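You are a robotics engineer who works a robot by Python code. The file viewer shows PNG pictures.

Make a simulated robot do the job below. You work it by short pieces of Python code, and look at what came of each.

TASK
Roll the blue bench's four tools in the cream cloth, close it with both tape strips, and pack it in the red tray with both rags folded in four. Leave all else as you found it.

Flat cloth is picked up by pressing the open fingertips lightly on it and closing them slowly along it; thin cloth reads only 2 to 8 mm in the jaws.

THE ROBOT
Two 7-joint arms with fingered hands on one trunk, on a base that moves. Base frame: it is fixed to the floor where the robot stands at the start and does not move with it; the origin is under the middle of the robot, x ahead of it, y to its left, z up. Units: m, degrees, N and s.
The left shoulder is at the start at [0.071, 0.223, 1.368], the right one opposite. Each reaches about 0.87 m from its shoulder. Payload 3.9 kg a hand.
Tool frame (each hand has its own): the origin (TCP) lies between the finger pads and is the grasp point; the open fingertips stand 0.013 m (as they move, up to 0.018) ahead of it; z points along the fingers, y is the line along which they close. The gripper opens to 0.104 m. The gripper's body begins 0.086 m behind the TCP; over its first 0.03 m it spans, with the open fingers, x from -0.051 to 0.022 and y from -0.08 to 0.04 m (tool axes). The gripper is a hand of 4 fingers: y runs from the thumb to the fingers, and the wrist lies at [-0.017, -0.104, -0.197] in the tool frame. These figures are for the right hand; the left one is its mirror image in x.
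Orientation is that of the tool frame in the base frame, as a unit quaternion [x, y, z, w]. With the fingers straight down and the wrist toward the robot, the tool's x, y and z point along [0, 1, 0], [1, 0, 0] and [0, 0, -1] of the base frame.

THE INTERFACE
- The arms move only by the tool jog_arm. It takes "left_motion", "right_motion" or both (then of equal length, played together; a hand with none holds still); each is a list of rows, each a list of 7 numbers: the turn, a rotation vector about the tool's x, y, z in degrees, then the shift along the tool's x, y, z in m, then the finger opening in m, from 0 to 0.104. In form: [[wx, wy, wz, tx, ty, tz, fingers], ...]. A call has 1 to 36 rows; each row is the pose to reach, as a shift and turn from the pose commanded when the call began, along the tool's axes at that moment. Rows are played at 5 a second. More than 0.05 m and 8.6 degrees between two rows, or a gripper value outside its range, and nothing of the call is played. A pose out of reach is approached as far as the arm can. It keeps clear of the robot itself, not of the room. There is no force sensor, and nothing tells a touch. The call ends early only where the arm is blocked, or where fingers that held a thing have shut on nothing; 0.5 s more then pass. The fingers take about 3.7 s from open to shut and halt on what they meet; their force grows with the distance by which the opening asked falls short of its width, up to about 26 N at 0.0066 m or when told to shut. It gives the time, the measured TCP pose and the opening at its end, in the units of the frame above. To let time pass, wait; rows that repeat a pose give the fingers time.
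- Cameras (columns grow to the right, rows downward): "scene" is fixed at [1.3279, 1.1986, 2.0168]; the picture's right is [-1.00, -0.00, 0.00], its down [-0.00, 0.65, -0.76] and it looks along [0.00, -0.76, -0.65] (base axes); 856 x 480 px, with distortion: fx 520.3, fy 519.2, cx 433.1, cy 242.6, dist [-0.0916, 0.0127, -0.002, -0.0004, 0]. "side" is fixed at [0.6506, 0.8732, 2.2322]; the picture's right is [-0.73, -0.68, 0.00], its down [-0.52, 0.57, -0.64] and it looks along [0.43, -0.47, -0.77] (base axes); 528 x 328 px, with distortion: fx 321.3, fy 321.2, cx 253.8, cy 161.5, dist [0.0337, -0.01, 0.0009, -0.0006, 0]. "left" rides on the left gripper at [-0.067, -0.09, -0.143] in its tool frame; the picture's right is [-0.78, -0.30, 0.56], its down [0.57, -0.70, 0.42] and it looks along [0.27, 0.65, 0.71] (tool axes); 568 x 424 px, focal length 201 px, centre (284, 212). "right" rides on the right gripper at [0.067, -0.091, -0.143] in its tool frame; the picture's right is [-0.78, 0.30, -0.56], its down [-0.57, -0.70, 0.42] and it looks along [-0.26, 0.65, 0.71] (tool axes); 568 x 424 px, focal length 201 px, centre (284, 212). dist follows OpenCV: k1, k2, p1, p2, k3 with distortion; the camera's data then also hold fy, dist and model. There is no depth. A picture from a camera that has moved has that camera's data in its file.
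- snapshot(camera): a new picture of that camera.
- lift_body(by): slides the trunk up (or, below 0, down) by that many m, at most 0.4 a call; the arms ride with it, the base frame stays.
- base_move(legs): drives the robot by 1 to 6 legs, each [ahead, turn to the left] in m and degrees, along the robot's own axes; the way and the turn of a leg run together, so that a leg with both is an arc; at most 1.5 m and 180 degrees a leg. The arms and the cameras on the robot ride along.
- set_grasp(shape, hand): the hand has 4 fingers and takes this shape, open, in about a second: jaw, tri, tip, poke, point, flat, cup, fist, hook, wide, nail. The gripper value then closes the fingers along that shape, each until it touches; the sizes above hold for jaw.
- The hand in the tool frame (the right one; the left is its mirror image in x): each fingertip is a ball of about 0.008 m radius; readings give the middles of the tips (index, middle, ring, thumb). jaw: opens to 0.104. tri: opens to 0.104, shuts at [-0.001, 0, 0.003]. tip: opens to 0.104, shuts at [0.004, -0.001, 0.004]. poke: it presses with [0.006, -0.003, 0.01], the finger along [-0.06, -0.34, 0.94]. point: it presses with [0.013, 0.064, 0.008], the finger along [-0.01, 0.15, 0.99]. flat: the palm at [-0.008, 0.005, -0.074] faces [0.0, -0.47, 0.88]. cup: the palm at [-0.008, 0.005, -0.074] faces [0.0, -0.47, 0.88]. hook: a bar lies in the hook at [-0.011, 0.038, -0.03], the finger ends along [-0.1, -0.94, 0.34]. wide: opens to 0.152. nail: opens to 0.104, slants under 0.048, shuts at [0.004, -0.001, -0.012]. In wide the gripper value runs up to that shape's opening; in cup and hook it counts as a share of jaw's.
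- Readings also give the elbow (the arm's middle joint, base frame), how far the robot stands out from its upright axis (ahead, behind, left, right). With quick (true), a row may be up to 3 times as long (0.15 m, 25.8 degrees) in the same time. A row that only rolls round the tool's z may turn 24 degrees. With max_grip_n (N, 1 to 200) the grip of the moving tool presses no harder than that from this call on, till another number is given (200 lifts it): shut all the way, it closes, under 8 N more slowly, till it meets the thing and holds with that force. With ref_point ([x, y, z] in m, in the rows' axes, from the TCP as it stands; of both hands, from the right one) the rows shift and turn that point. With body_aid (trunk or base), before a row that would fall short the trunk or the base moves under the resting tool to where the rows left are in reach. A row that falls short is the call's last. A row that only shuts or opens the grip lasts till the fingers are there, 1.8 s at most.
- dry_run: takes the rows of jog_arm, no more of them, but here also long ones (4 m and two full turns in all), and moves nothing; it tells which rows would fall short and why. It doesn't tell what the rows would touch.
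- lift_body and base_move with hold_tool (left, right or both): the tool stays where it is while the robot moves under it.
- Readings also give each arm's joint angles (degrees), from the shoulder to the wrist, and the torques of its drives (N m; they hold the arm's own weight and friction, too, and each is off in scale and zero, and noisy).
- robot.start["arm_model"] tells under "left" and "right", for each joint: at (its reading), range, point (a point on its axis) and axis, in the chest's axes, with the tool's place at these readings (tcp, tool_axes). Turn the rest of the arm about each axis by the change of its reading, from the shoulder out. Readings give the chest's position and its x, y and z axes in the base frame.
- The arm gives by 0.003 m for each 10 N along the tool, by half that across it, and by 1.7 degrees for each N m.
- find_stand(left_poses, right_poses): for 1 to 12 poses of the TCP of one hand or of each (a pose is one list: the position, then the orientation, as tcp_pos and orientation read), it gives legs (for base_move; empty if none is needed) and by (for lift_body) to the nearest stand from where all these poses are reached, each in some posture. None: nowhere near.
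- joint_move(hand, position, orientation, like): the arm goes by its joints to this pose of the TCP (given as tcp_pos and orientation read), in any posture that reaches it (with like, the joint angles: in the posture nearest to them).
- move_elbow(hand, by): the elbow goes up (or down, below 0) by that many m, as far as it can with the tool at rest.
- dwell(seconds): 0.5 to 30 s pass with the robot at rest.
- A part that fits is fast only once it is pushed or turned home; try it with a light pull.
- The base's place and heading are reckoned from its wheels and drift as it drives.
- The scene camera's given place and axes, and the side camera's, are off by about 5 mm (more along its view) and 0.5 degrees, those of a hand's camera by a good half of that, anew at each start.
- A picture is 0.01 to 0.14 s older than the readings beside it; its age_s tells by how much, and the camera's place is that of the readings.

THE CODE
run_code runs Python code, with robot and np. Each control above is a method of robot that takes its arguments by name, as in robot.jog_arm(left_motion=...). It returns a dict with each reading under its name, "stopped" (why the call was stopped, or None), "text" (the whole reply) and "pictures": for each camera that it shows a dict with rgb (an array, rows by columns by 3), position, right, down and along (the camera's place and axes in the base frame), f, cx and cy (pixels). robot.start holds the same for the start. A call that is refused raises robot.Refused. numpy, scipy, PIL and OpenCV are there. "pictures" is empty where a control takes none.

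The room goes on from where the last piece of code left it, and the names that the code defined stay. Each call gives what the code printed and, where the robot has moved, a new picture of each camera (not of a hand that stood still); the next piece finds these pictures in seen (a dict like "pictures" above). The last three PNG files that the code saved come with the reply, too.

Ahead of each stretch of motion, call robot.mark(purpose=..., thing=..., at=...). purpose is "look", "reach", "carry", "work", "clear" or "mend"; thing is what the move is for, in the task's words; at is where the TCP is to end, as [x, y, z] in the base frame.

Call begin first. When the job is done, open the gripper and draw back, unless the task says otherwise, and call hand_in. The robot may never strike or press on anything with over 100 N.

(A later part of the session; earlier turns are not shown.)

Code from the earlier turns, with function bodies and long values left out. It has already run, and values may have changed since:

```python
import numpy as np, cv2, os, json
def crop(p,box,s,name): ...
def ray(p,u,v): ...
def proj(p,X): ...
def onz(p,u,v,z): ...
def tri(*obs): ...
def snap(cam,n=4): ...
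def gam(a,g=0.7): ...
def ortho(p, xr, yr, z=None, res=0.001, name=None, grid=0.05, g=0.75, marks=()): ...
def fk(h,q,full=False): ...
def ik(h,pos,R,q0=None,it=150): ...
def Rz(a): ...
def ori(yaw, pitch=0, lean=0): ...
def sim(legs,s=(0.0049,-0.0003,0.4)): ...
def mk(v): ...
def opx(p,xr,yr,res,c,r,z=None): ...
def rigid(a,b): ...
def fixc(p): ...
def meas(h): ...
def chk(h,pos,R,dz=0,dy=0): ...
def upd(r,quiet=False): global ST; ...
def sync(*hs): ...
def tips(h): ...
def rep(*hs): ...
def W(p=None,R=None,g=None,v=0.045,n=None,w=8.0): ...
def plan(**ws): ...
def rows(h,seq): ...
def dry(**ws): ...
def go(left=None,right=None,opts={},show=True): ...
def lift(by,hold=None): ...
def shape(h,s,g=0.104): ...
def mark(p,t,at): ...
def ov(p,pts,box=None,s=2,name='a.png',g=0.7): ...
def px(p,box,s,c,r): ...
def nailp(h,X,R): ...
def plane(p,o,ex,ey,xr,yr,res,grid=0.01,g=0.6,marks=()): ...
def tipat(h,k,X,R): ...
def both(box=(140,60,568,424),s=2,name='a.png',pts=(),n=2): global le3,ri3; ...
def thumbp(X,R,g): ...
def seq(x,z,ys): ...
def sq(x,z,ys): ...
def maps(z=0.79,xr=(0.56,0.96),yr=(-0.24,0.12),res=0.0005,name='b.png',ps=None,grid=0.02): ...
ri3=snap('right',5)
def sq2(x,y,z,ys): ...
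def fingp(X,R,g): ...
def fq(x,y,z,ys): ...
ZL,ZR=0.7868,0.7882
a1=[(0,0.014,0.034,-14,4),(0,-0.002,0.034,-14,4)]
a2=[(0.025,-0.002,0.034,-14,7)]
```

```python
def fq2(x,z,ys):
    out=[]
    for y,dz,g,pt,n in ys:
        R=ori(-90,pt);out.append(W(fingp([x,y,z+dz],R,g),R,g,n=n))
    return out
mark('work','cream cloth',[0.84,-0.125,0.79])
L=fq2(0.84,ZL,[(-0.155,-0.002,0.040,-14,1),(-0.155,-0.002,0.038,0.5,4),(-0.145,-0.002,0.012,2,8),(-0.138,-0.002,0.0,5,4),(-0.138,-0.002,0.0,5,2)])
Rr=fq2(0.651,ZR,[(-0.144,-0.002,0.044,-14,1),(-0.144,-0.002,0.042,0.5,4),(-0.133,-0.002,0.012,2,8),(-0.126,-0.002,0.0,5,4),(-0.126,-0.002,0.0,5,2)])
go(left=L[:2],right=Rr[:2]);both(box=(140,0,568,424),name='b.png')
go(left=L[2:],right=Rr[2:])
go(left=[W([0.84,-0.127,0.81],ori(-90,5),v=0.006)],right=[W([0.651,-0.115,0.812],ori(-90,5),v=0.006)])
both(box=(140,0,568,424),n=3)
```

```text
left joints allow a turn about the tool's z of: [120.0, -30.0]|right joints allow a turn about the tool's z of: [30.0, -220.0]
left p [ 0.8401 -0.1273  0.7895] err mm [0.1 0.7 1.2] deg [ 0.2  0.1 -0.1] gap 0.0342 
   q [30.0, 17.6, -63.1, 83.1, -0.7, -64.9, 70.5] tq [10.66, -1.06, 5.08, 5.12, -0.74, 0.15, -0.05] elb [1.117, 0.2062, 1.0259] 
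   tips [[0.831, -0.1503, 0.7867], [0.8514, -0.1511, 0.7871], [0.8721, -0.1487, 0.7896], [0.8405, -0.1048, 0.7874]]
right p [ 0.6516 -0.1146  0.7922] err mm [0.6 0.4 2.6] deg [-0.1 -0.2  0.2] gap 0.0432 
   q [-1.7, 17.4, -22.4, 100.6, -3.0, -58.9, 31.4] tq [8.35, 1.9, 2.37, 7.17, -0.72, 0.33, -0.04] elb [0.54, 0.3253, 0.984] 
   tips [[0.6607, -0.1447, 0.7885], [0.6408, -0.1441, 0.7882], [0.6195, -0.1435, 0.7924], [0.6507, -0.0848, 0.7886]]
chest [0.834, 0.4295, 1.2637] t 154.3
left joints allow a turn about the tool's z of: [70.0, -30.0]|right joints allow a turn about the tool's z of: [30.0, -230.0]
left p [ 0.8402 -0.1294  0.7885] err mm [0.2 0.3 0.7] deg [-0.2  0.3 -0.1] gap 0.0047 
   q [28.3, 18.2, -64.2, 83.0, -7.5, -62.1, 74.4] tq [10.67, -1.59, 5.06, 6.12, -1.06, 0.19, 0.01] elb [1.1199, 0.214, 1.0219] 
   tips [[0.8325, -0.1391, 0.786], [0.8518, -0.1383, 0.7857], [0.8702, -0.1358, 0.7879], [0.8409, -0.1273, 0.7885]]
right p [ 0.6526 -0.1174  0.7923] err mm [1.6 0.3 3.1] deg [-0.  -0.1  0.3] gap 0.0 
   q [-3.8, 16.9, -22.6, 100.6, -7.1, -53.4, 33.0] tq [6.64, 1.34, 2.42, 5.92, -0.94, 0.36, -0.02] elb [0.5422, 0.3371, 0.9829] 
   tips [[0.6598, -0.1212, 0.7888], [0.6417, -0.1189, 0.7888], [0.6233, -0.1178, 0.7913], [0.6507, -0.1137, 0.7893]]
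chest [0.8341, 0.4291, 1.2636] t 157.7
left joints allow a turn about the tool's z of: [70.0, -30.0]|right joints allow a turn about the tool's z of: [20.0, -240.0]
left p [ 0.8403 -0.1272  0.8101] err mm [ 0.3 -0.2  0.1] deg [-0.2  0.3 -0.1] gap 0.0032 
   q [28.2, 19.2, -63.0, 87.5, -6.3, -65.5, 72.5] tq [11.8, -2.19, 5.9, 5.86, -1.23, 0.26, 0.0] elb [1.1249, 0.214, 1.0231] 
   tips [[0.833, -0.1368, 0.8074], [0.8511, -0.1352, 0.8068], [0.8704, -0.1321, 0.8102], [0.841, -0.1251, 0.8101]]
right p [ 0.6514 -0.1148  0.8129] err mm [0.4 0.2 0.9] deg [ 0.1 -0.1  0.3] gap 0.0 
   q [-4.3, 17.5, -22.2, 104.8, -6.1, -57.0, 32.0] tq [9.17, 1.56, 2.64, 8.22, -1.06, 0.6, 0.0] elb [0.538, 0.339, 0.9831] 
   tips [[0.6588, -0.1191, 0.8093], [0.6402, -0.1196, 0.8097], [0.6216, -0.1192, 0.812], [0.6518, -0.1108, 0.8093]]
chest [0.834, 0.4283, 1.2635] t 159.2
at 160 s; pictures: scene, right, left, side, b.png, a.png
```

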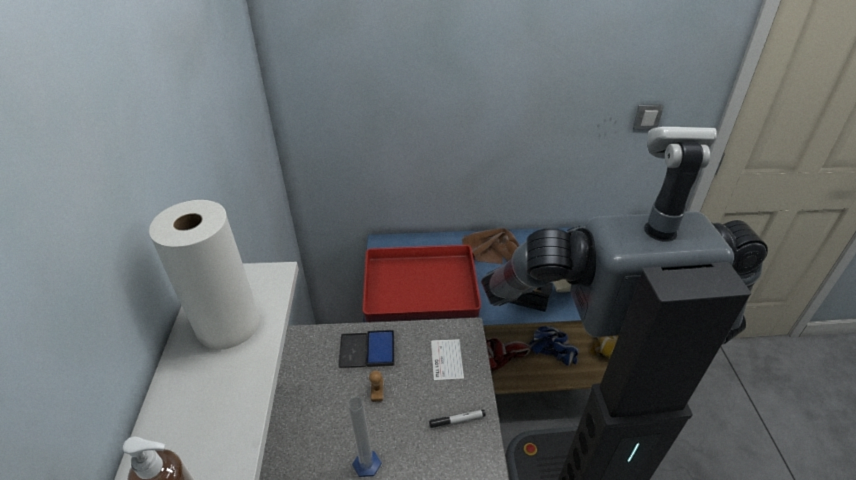

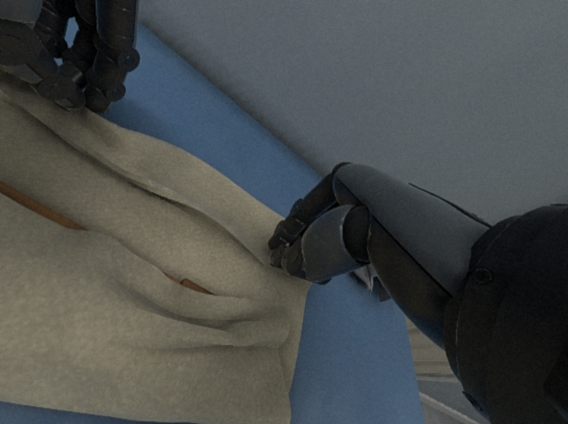

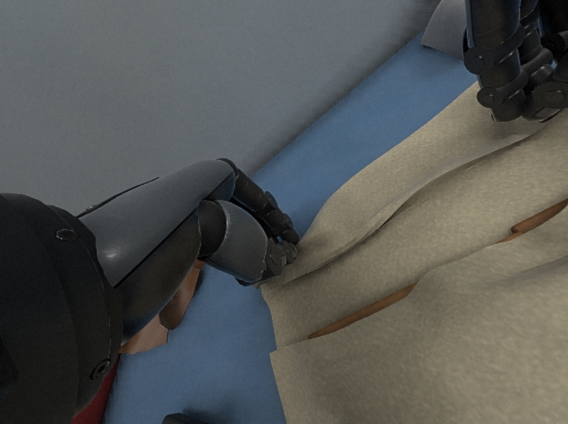

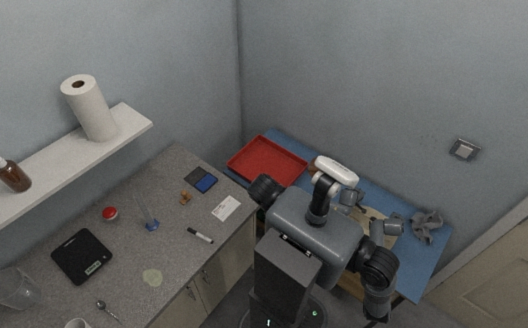

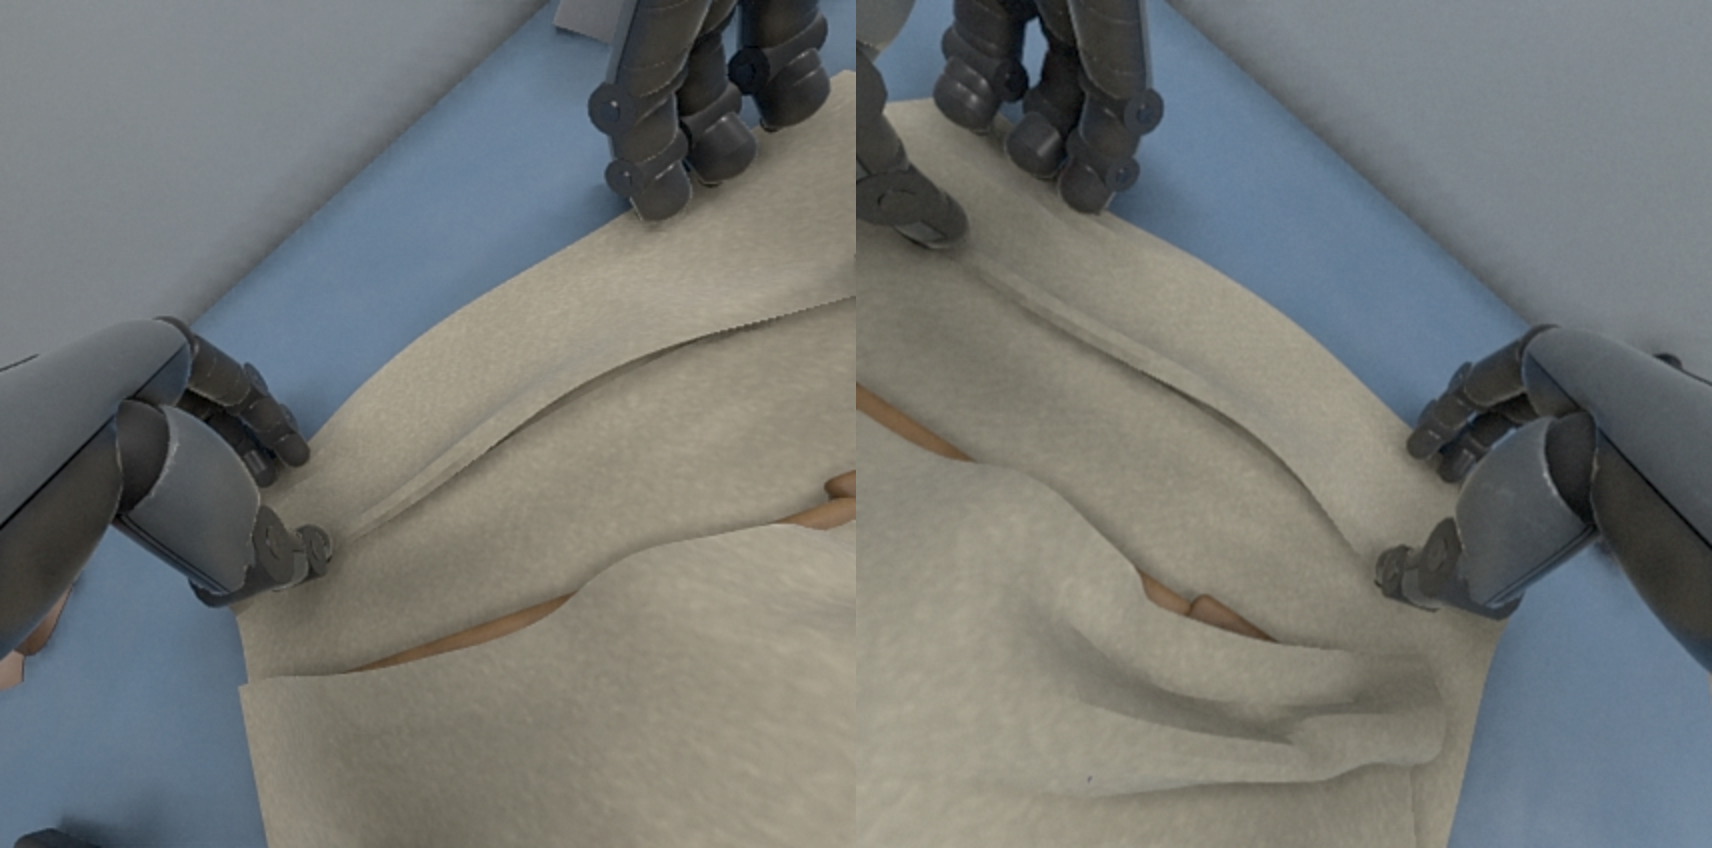

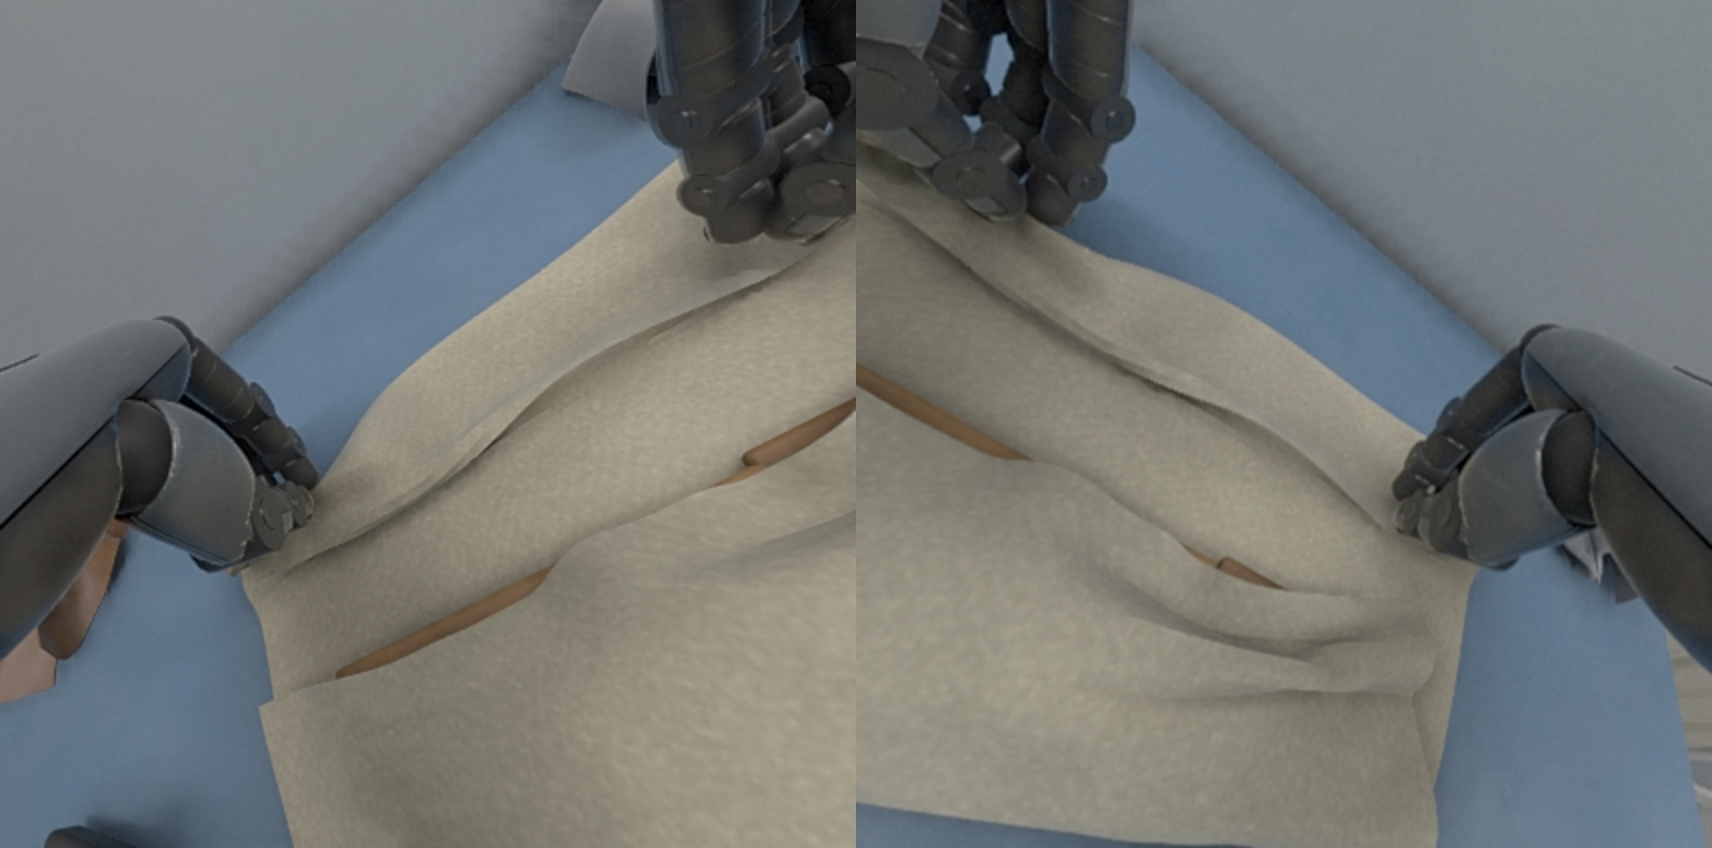

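```python
maps(0.78,yr=(-0.24,0.08))
ov(ri3,[],(0,40,330,380),3.5,'a.png',g=0.6);
```

```text
at 160 s; pictures: b.png, a.png
```

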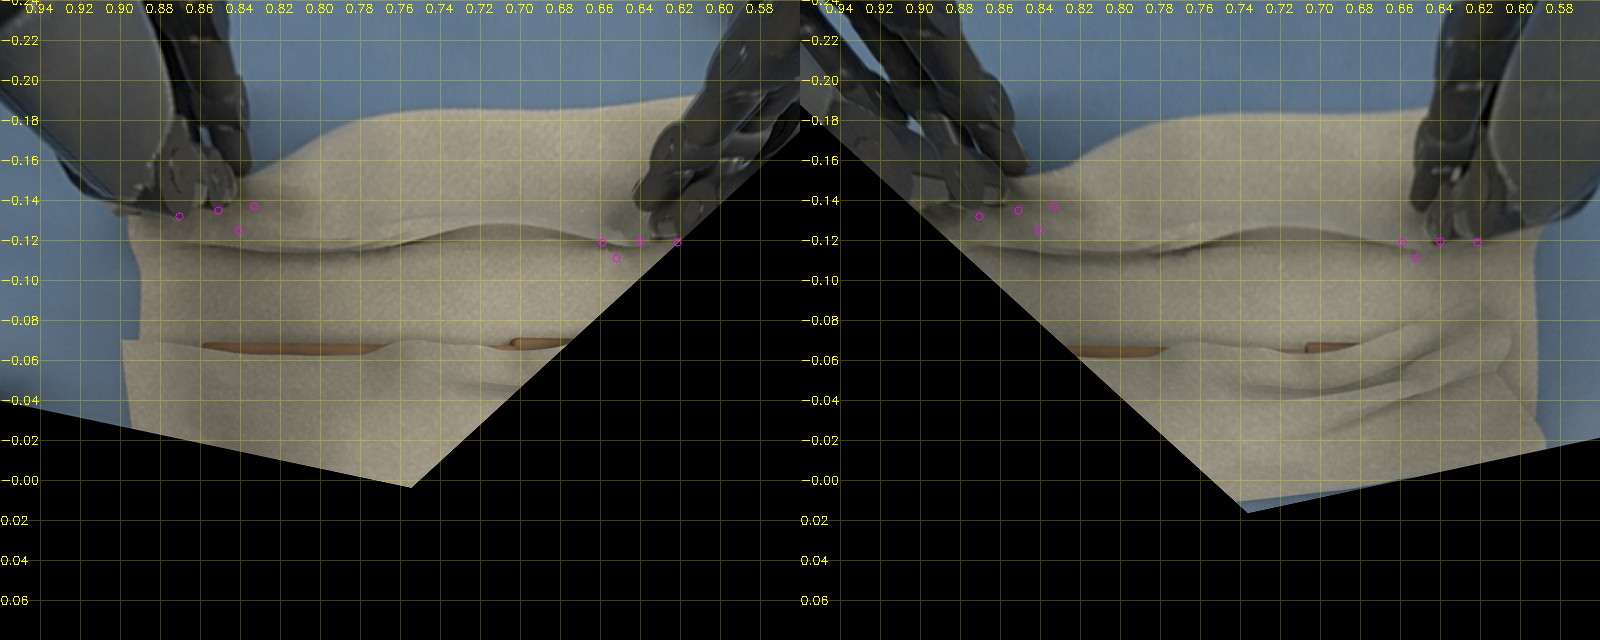

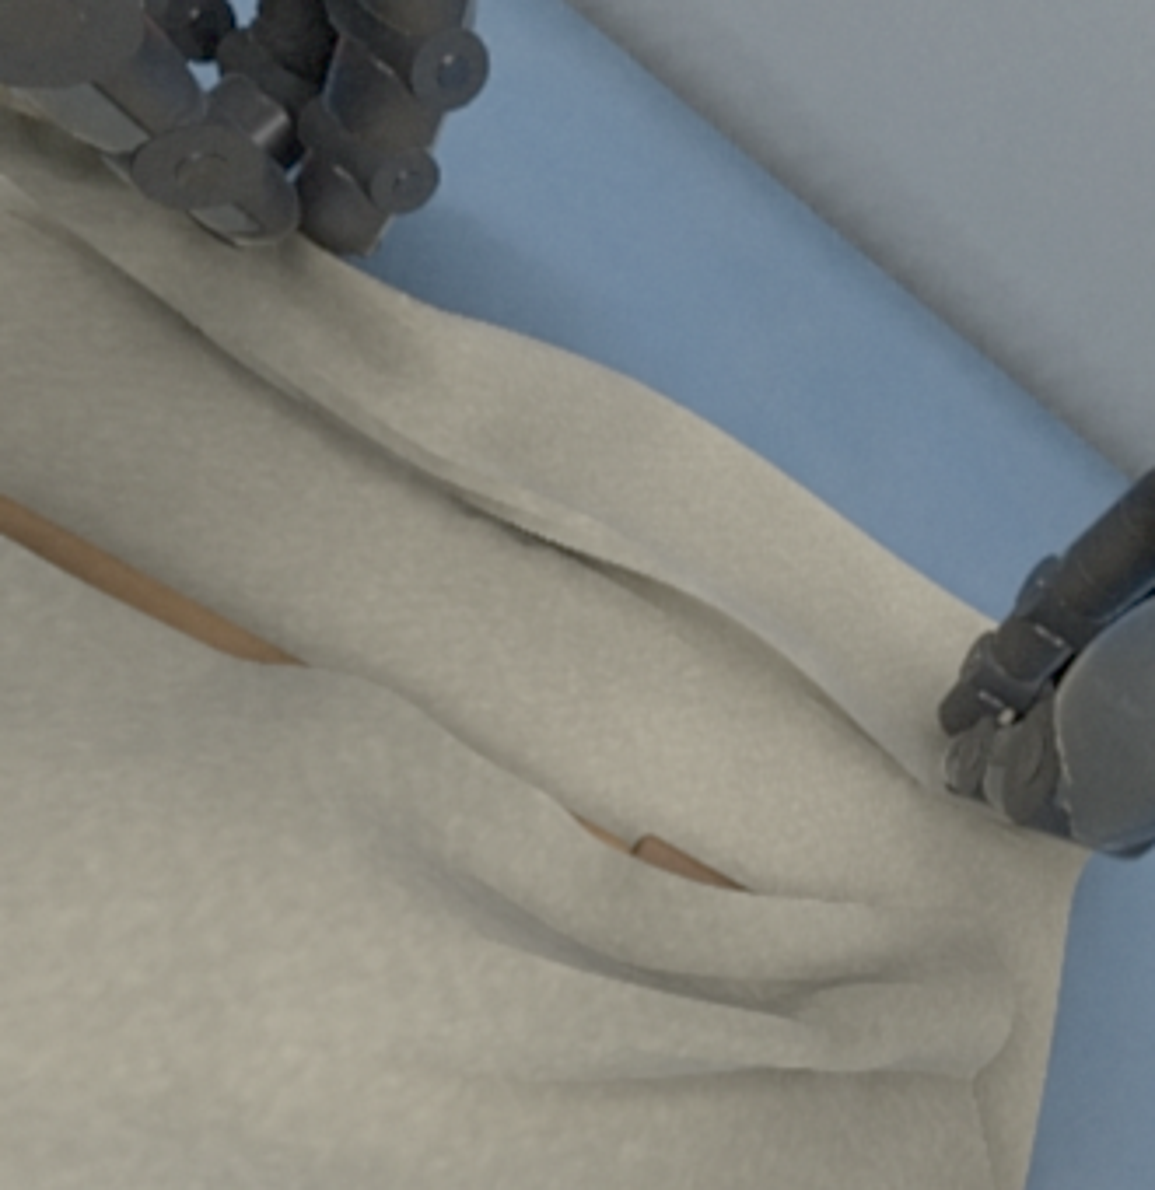

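```python
def fp(X,yaw,g,pt,n,lean=0):
    R=ori(yaw,pt,lean);return W(fingp(X,R,g),R,g,n=n)
mark('mend','cream cloth',[0.66,-0.17,0.79])
yw=-6
ws=[W([0.65,-0.14,0.84],ori(-50,0),0.04),fp([0.695,-0.175,ZR+0.015],yw,0.068,-1,2),fp([0.695,-0.175,ZR-0.002],yw,0.068,-1,4)]
dry(right=ws);go(right=ws)
go(right=[fp([0.695,-0.175,ZR-0.002],yw,0.036,-0.5,9)])
both(box=(100,0,568,424),n=3);maps(0.78,yr=(-0.24,0.08),xr=(0.54,0.94))
```

```text
dry 16 rows: every row is in reach
right fingertips at the last pose, as now bent (base frame): [[0.66, -0.164, 0.788], [0.657, -0.182, 0.788], [0.655, -0.201, 0.791], [0.649, -0.171, 0.789]]
right joints allow a turn about the tool's z of: [100.0, -40.0]
right p [ 0.654  -0.171   0.7916] err mm [ 0.7 -0.4  1. ] deg [-0.2 -0.   0.2] gap 0.0659 
   q [32.2, 35.3, -31.7, 69.6, 79.6, -68.8, -68.9] tq [16.4, 5.88, 5.7, 4.91, -0.1, 0.23, -0.01] elb [0.4871, 0.1589, 1.0762] 
   tips [[0.6976, -0.1642, 0.7868], [0.6937, -0.1863, 0.7871], [0.693, -0.2083, 0.7892], [0.6107, -0.1667, 0.7899]]
chest [0.8338, 0.4282, 1.2635] t 164.2
right joints allow a turn about the tool's z of: [90.0, -40.0]
right p [ 0.6697 -0.1725  0.7918] err mm [ 0.5 -0.2  1.7] deg [-0.2 -0.   0.2] gap 0.0353 
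   q [32.7, 34.0, -32.2, 69.4, 79.1, -68.2, -67.9] tq [16.02, 6.2, 5.77, 5.23, 0.0, 0.1, 0.03] elb [0.4939, 0.1569, 1.0741] 
   tips [[0.6949, -0.1661, 0.7873], [0.6946, -0.1864, 0.7872], [0.6919, -0.2069, 0.7906], [0.6439, -0.1697, 0.7892]]
chest [0.8339, 0.4281, 1.2635] t 166.5
at 167 s; pictures: scene, right, side, a.png, b.png
```

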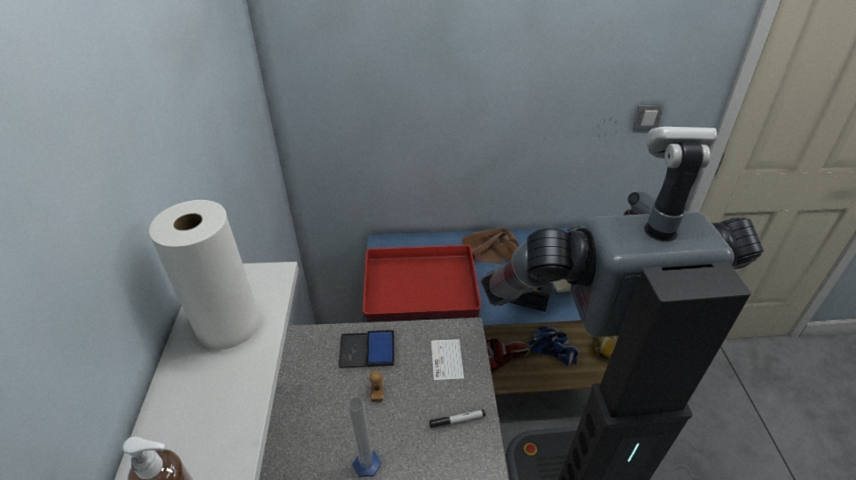

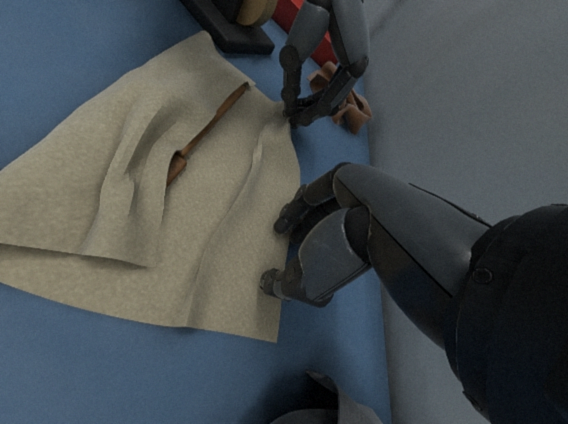

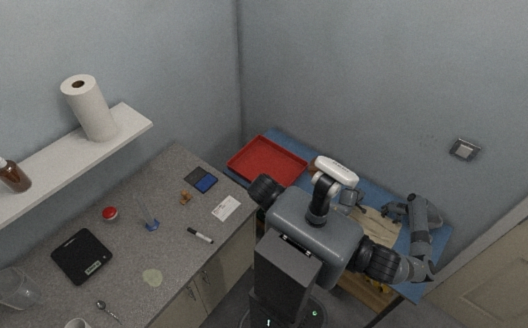

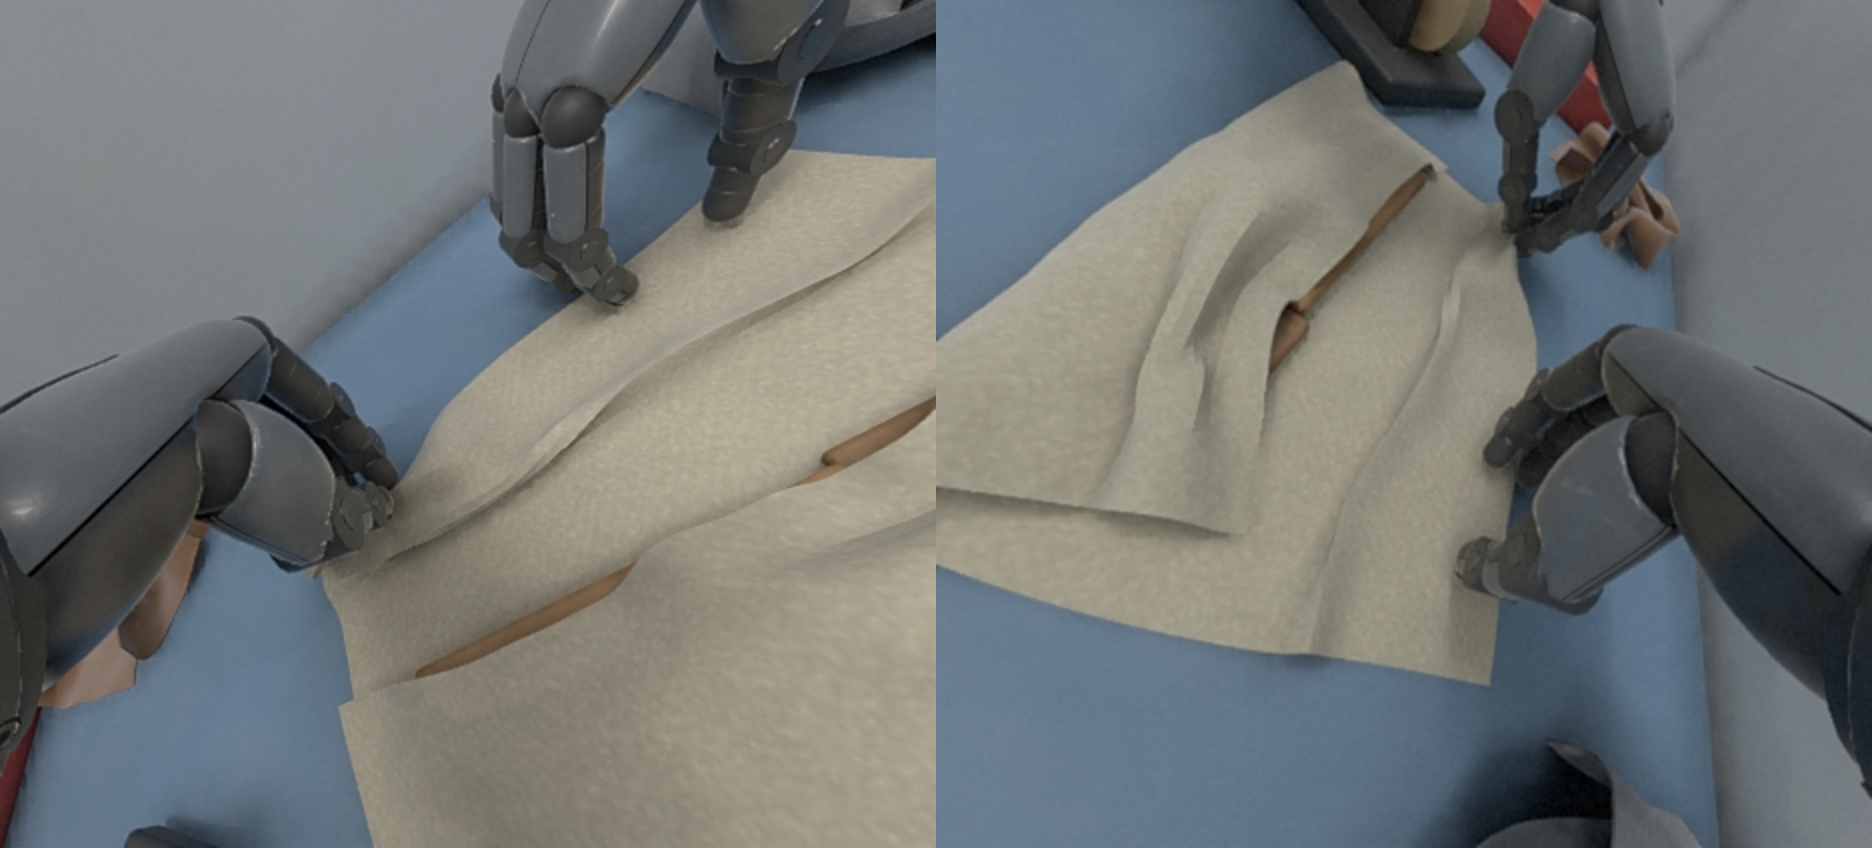

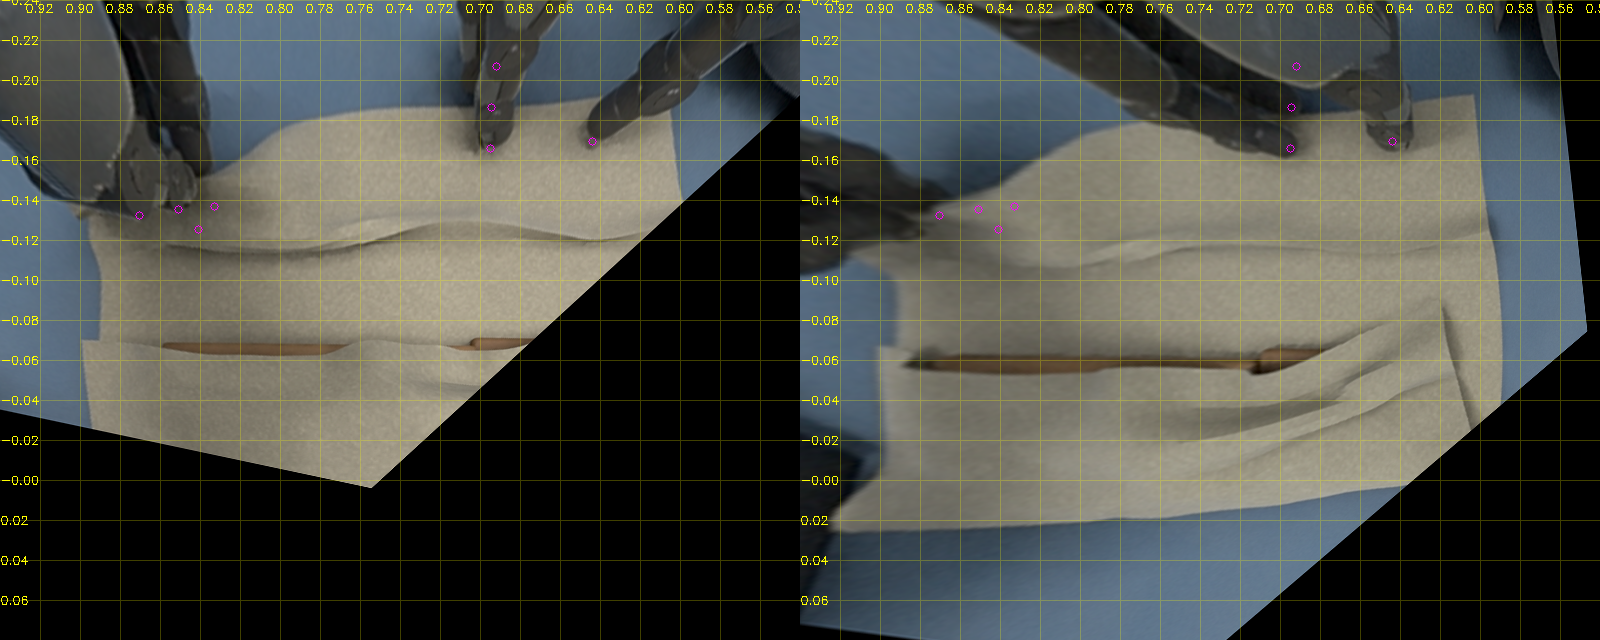

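```python
def tp(X,yaw,g,pt,n,lean=0):
    R=ori(yaw,pt,lean);return W(thumbp(X,R,g),R,g,n=n)
go(right=[tp([0.640,-0.171,ZR+0.002],yw,0.05,12,3),tp([0.630,-0.171,ZR+0.002],yw,0.06,14,2),tp([0.630,-0.171,ZR-0.002],yw,0.06,14,2),tp([0.657,-0.171,ZR-0.002],yw,0.05,16,7)])
both(box=(100,0,568,424),n=3);maps(0.78,yr=(-0.24,0.08),xr=(0.54,0.94))
```

```text
right joints allow a turn about the tool's z of: [110.0, -30.0]
right p [ 0.6885 -0.1745  0.7989] err mm [ 0.8 -0.3  0.7] deg [ 0.1 -0.   0.1] gap 0.0454 
   q [31.4, 30.8, -23.1, 61.9, 92.4, -70.2, -82.0] tq [15.94, 6.36, 4.89, 5.49, 0.1, -0.04, 0.01] elb [0.5031, 0.16, 1.0647] 
   tips [[0.7192, -0.1671, 0.803], [0.7192, -0.1883, 0.8038], [0.7152, -0.2096, 0.8069], [0.6619, -0.1719, 0.7897]]
chest [0.8339, 0.4278, 1.2634] t 170.0
at 170 s; pictures: scene, right, side, a.png, b.png
```

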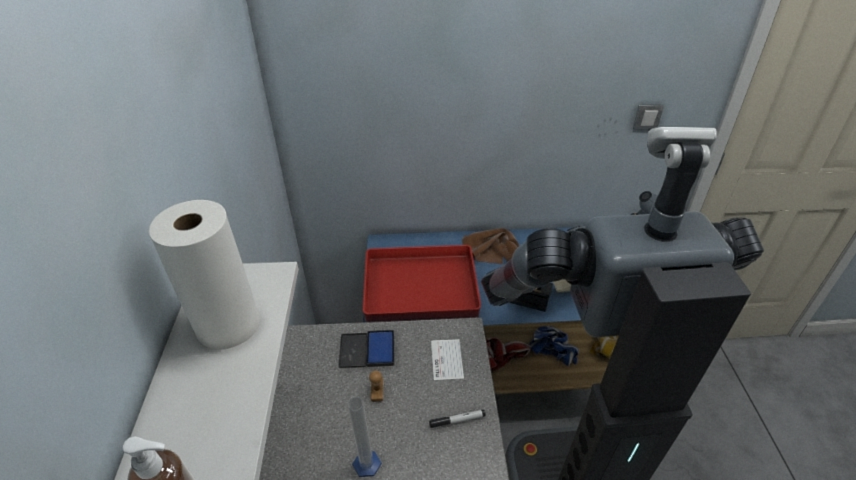

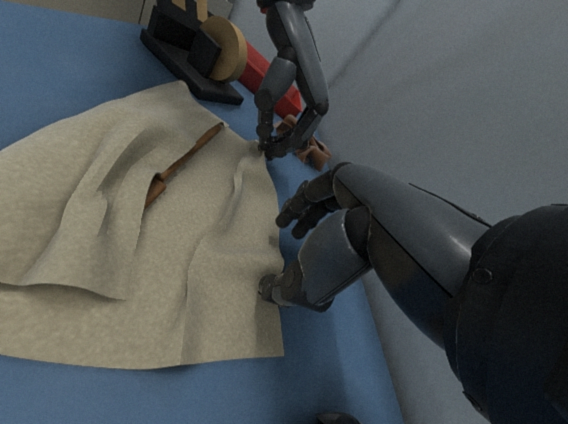

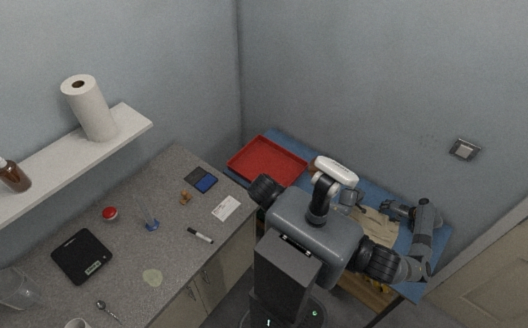

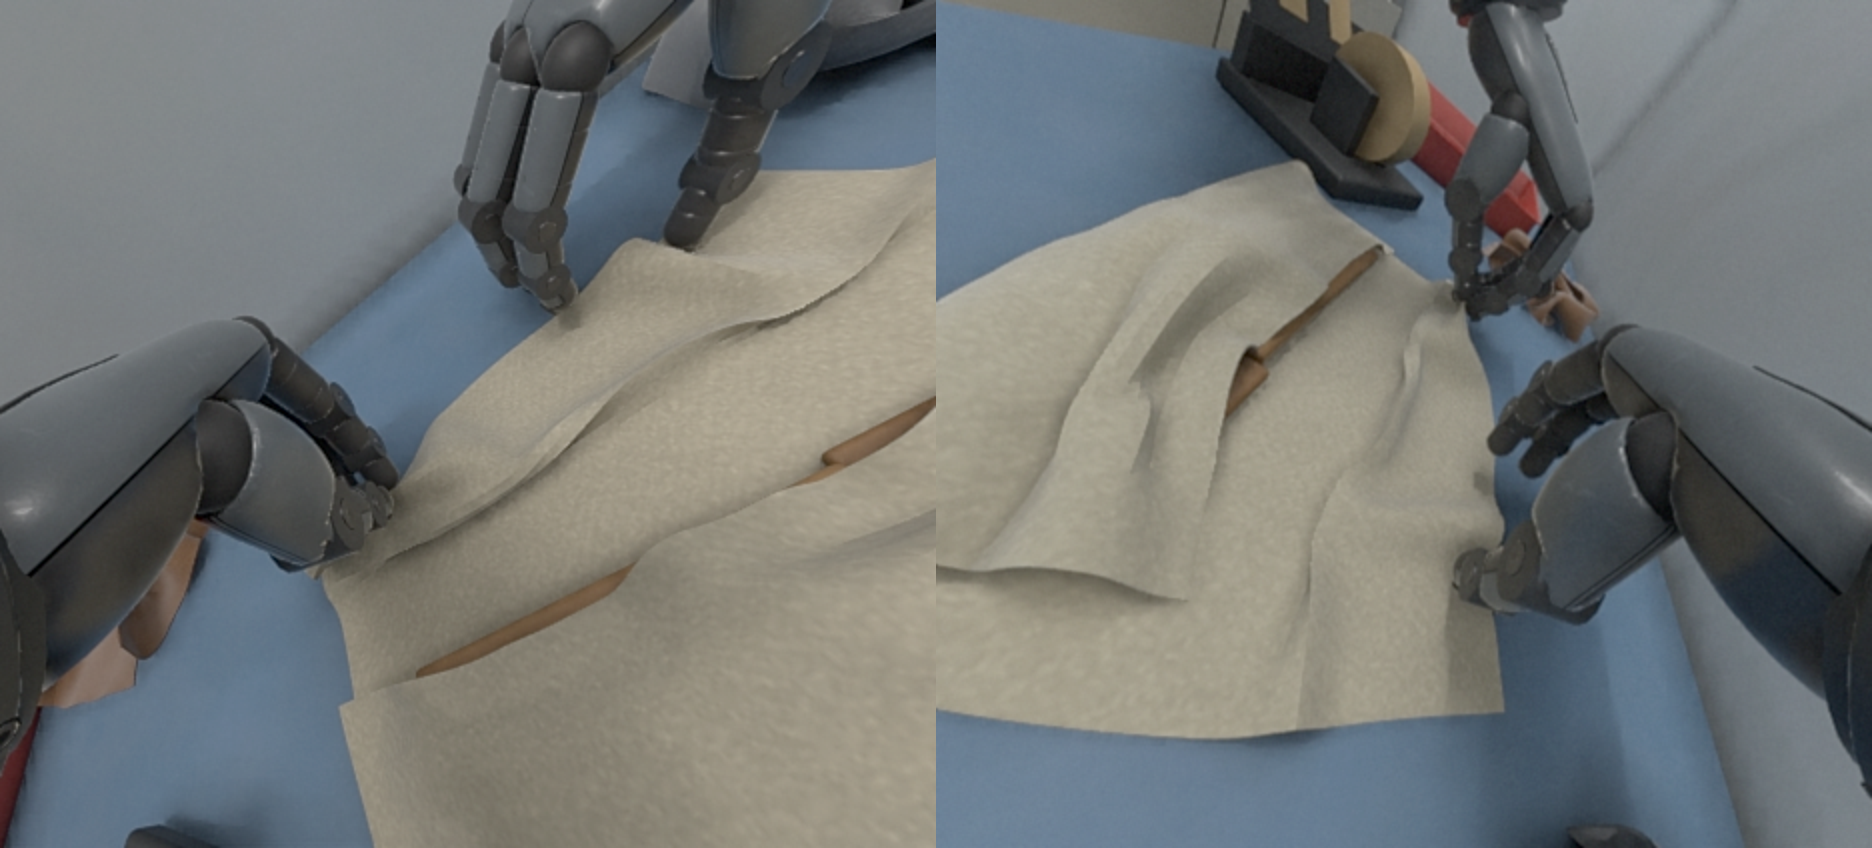

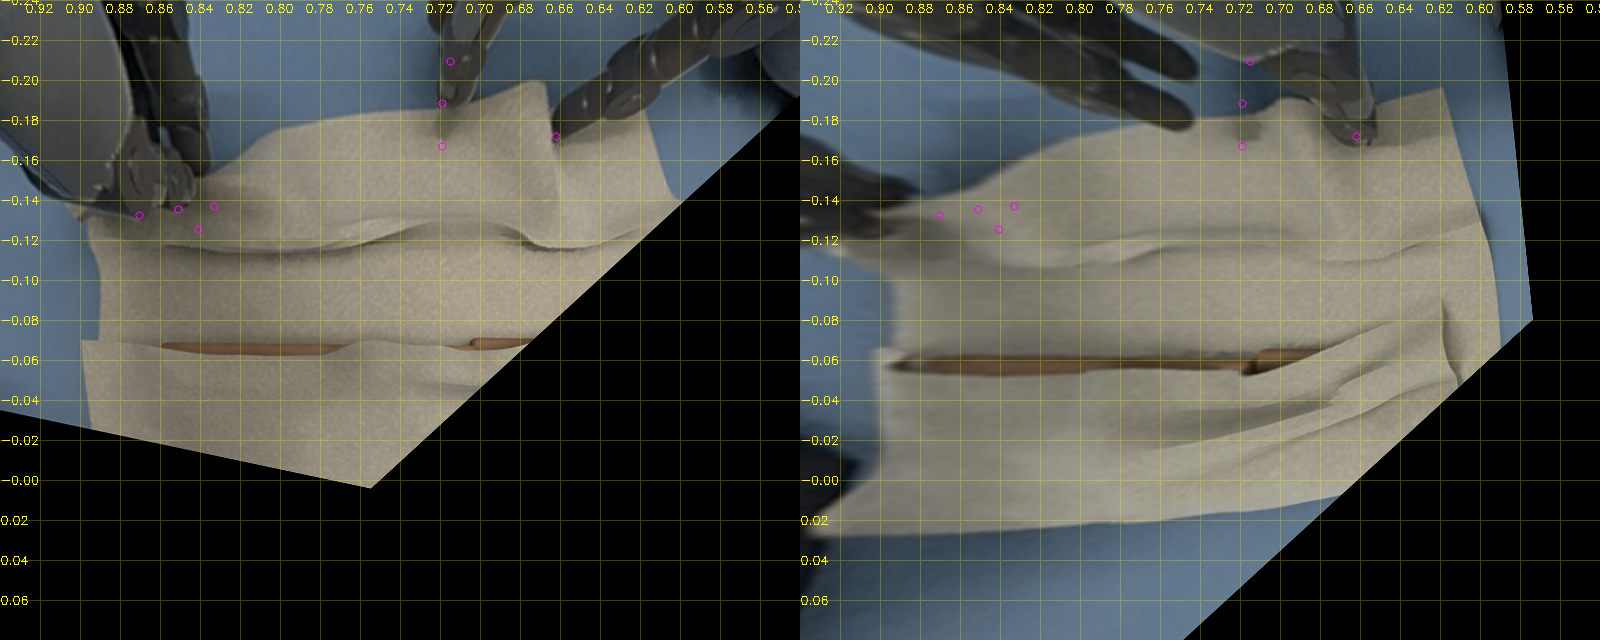

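```python
mark('work','cream cloth',[0.678,-0.173,0.79])
go(right=[tp([0.659,-0.172,ZR-0.0015],yw,0.032,1,4),tp([0.666,-0.172,ZR-0.0015],yw,0.008,2,6),tp([0.669,-0.172,ZR-0.0015],yw,0.0,4,3),W(n=2)])
go(right=[W([0.677,-0.165,0.815],ori(-10,3),v=0.007)])
both(box=(100,0,568,424),n=3)
```

```text
right joints allow a turn about the tool's z of: [100.0, -40.0]
right p [ 0.6779 -0.1735  0.7911] err mm [ 1.2 -0.7  0.8] deg [-0.1  0.3 -0.1] gap 0.0058 
   q [32.6, 33.6, -31.0, 67.8, 83.3, -67.2, -71.1] tq [16.73, 5.75, 5.77, 5.27, -0.03, 0.19, 0.06] elb [0.495, 0.157, 1.0721] 
   tips [[0.6905, -0.1672, 0.7881], [0.6848, -0.1856, 0.7899], [0.6812, -0.2036, 0.7916], [0.6775, -0.1737, 0.7925]]
chest [0.8339, 0.4283, 1.2628] t 173.4
right joints allow a turn about the tool's z of: [90.0, -60.0]
right p [ 0.6777 -0.1652  0.8157] err mm [ 0.7 -0.2  0.7] deg [-0.2 -0.2  0.3] gap 0.0058 
   q [28.9, 37.2, -30.1, 78.1, 80.6, -66.3, -61.8] tq [15.9, 5.51, 6.4, 5.34, 0.0, 0.26, -0.01] elb [0.4751, 0.1739, 1.0712] 
   tips [[0.6906, -0.1597, 0.8126], [0.6838, -0.1777, 0.8144], [0.6783, -0.1954, 0.8161], [0.6773, -0.1653, 0.8171]]
chest [0.834, 0.4284, 1.2628] t 174.7
at 175 s; pictures: scene, right, side, a.png
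```

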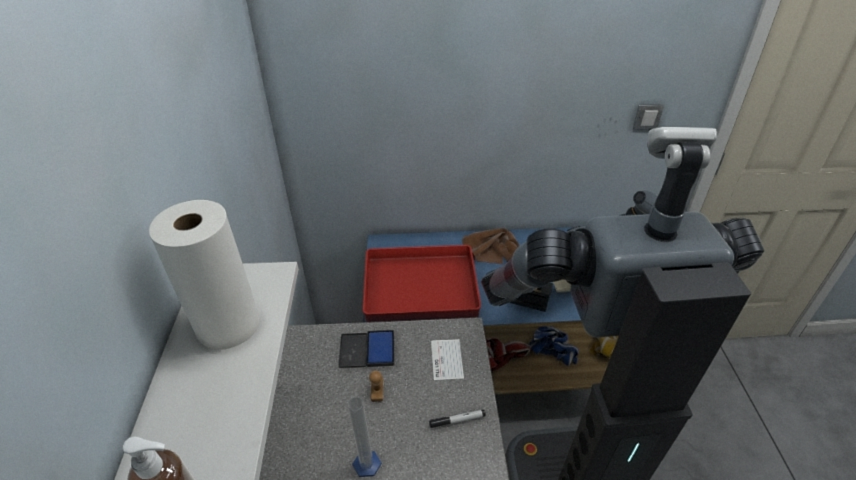

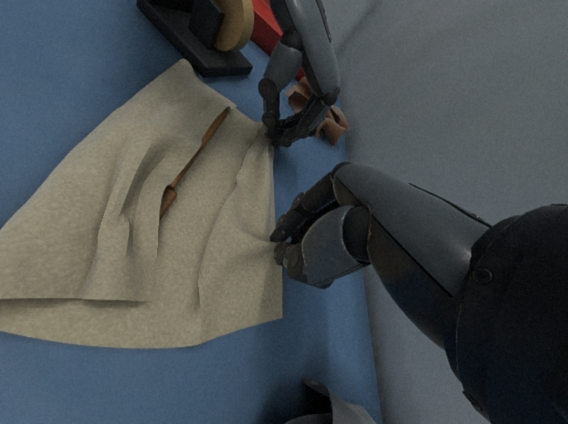

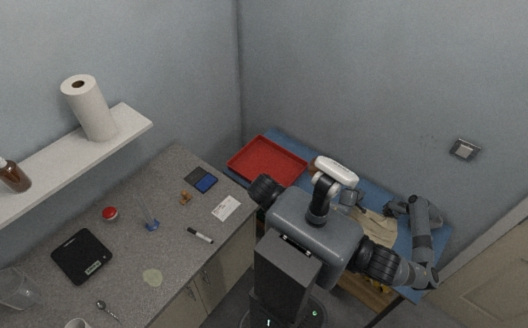

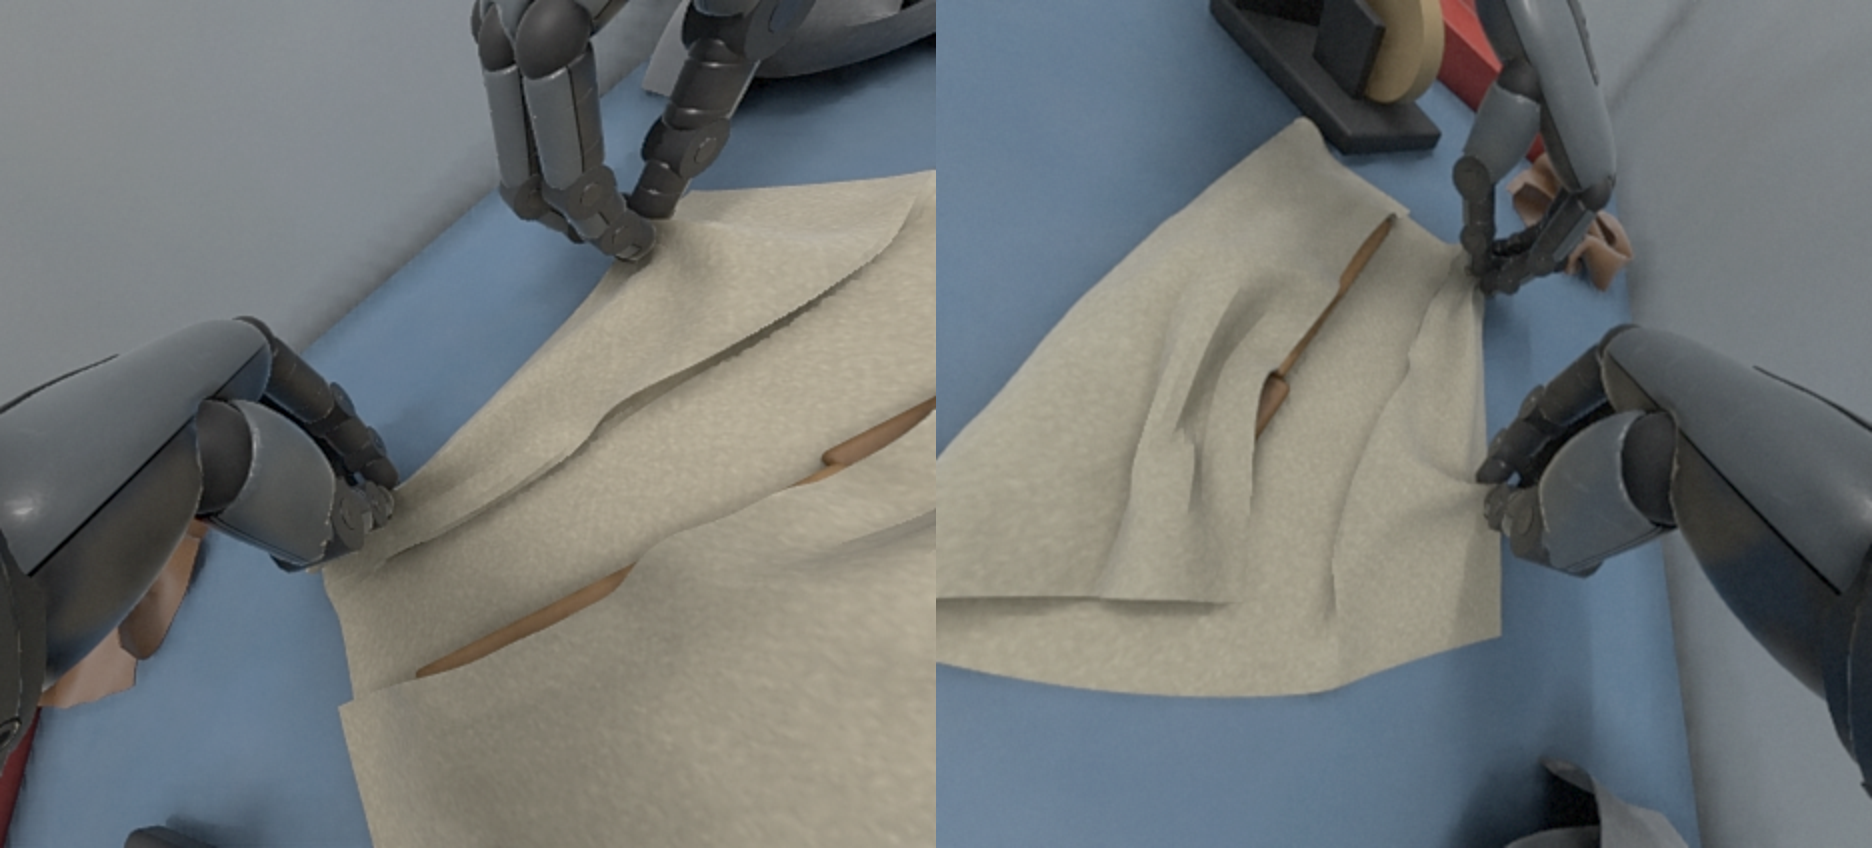

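```python
mark('work','cream cloth',[0.84,0.025,0.81])
pts=[(-0.125,0.85,5,0),(-0.095,0.885,8,-5),(-0.06,0.896,12,-10),(-0.025,0.885,16,-14),(0.005,0.858,20,-18),(0.022,0.825,24,-20)]
L=[W([0.84,y,z],ori(-90,pt),v=0.012) for y,z,pt,ln in pts]
Rr=[W([0.676,y-0.012*(1 if i==0 else 0.4),z],ori(-12,0,ln),v=0.012) for i,(y,z,pt,ln) in enumerate(pts)]
dry(left=L,right=Rr)
go(left=L[:3],right=Rr[:3]);both(box=(100,0,568,424),name='b.png')
```

```text
dry 25 rows: every row is in reach
left fingertips at the last pose, as now bent (base frame): [[0.832, 0.012, 0.825], [0.851, 0.013, 0.826], [0.87, 0.017, 0.827], [0.84, 0.024, 0.824]]
right fingertips at the last pose, as now bent (base frame): [[0.688, 0.021, 0.819], [0.682, 0.005, 0.828], [0.677, -0.012, 0.836], [0.677, 0.018, 0.827]]
left joints allow a turn about the tool's z of: [280.0, -60.0]|right joints allow a turn about the tool's z of: [80.0, -200.0]
left p [ 0.8401 -0.0603  0.8964] err mm [ 0.1 -0.3  0.4] deg [ 0.3  0.2 -0.1] gap 0.0032 
   q [22.4, 25.7, -65.1, 111.6, -15.6, -79.4, 73.6] tq [8.69, -1.16, 5.49, 6.99, -1.28, 0.34, 0.0] elb [1.1589, 0.2441, 1.0181] 
   tips [[0.8328, -0.0701, 0.8948], [0.8509, -0.0687, 0.8941], [0.8702, -0.0651, 0.8971], [0.8408, -0.0582, 0.8962]]
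right p [ 0.677  -0.0645  0.8973] err mm [1.  0.3 1.3] deg [-0.2 -0.1 -0.1] gap 0.0058 
   q [7.0, 52.4, -24.3, 121.8, 64.8, -61.8, -39.5] tq [10.34, 5.96, 6.78, 5.13, -0.43, 0.55, -0.02] elb [0.398, 0.2781, 1.0821] 
   tips [[0.6898, -0.0603, 0.8924], [0.6824, -0.0774, 0.8976], [0.6764, -0.0943, 0.9026], [0.6767, -0.0644, 0.8987]]
chest [0.8338, 0.4286, 1.2629] t 177.7
at 178 s; pictures: scene, right, left, side, b.png
```

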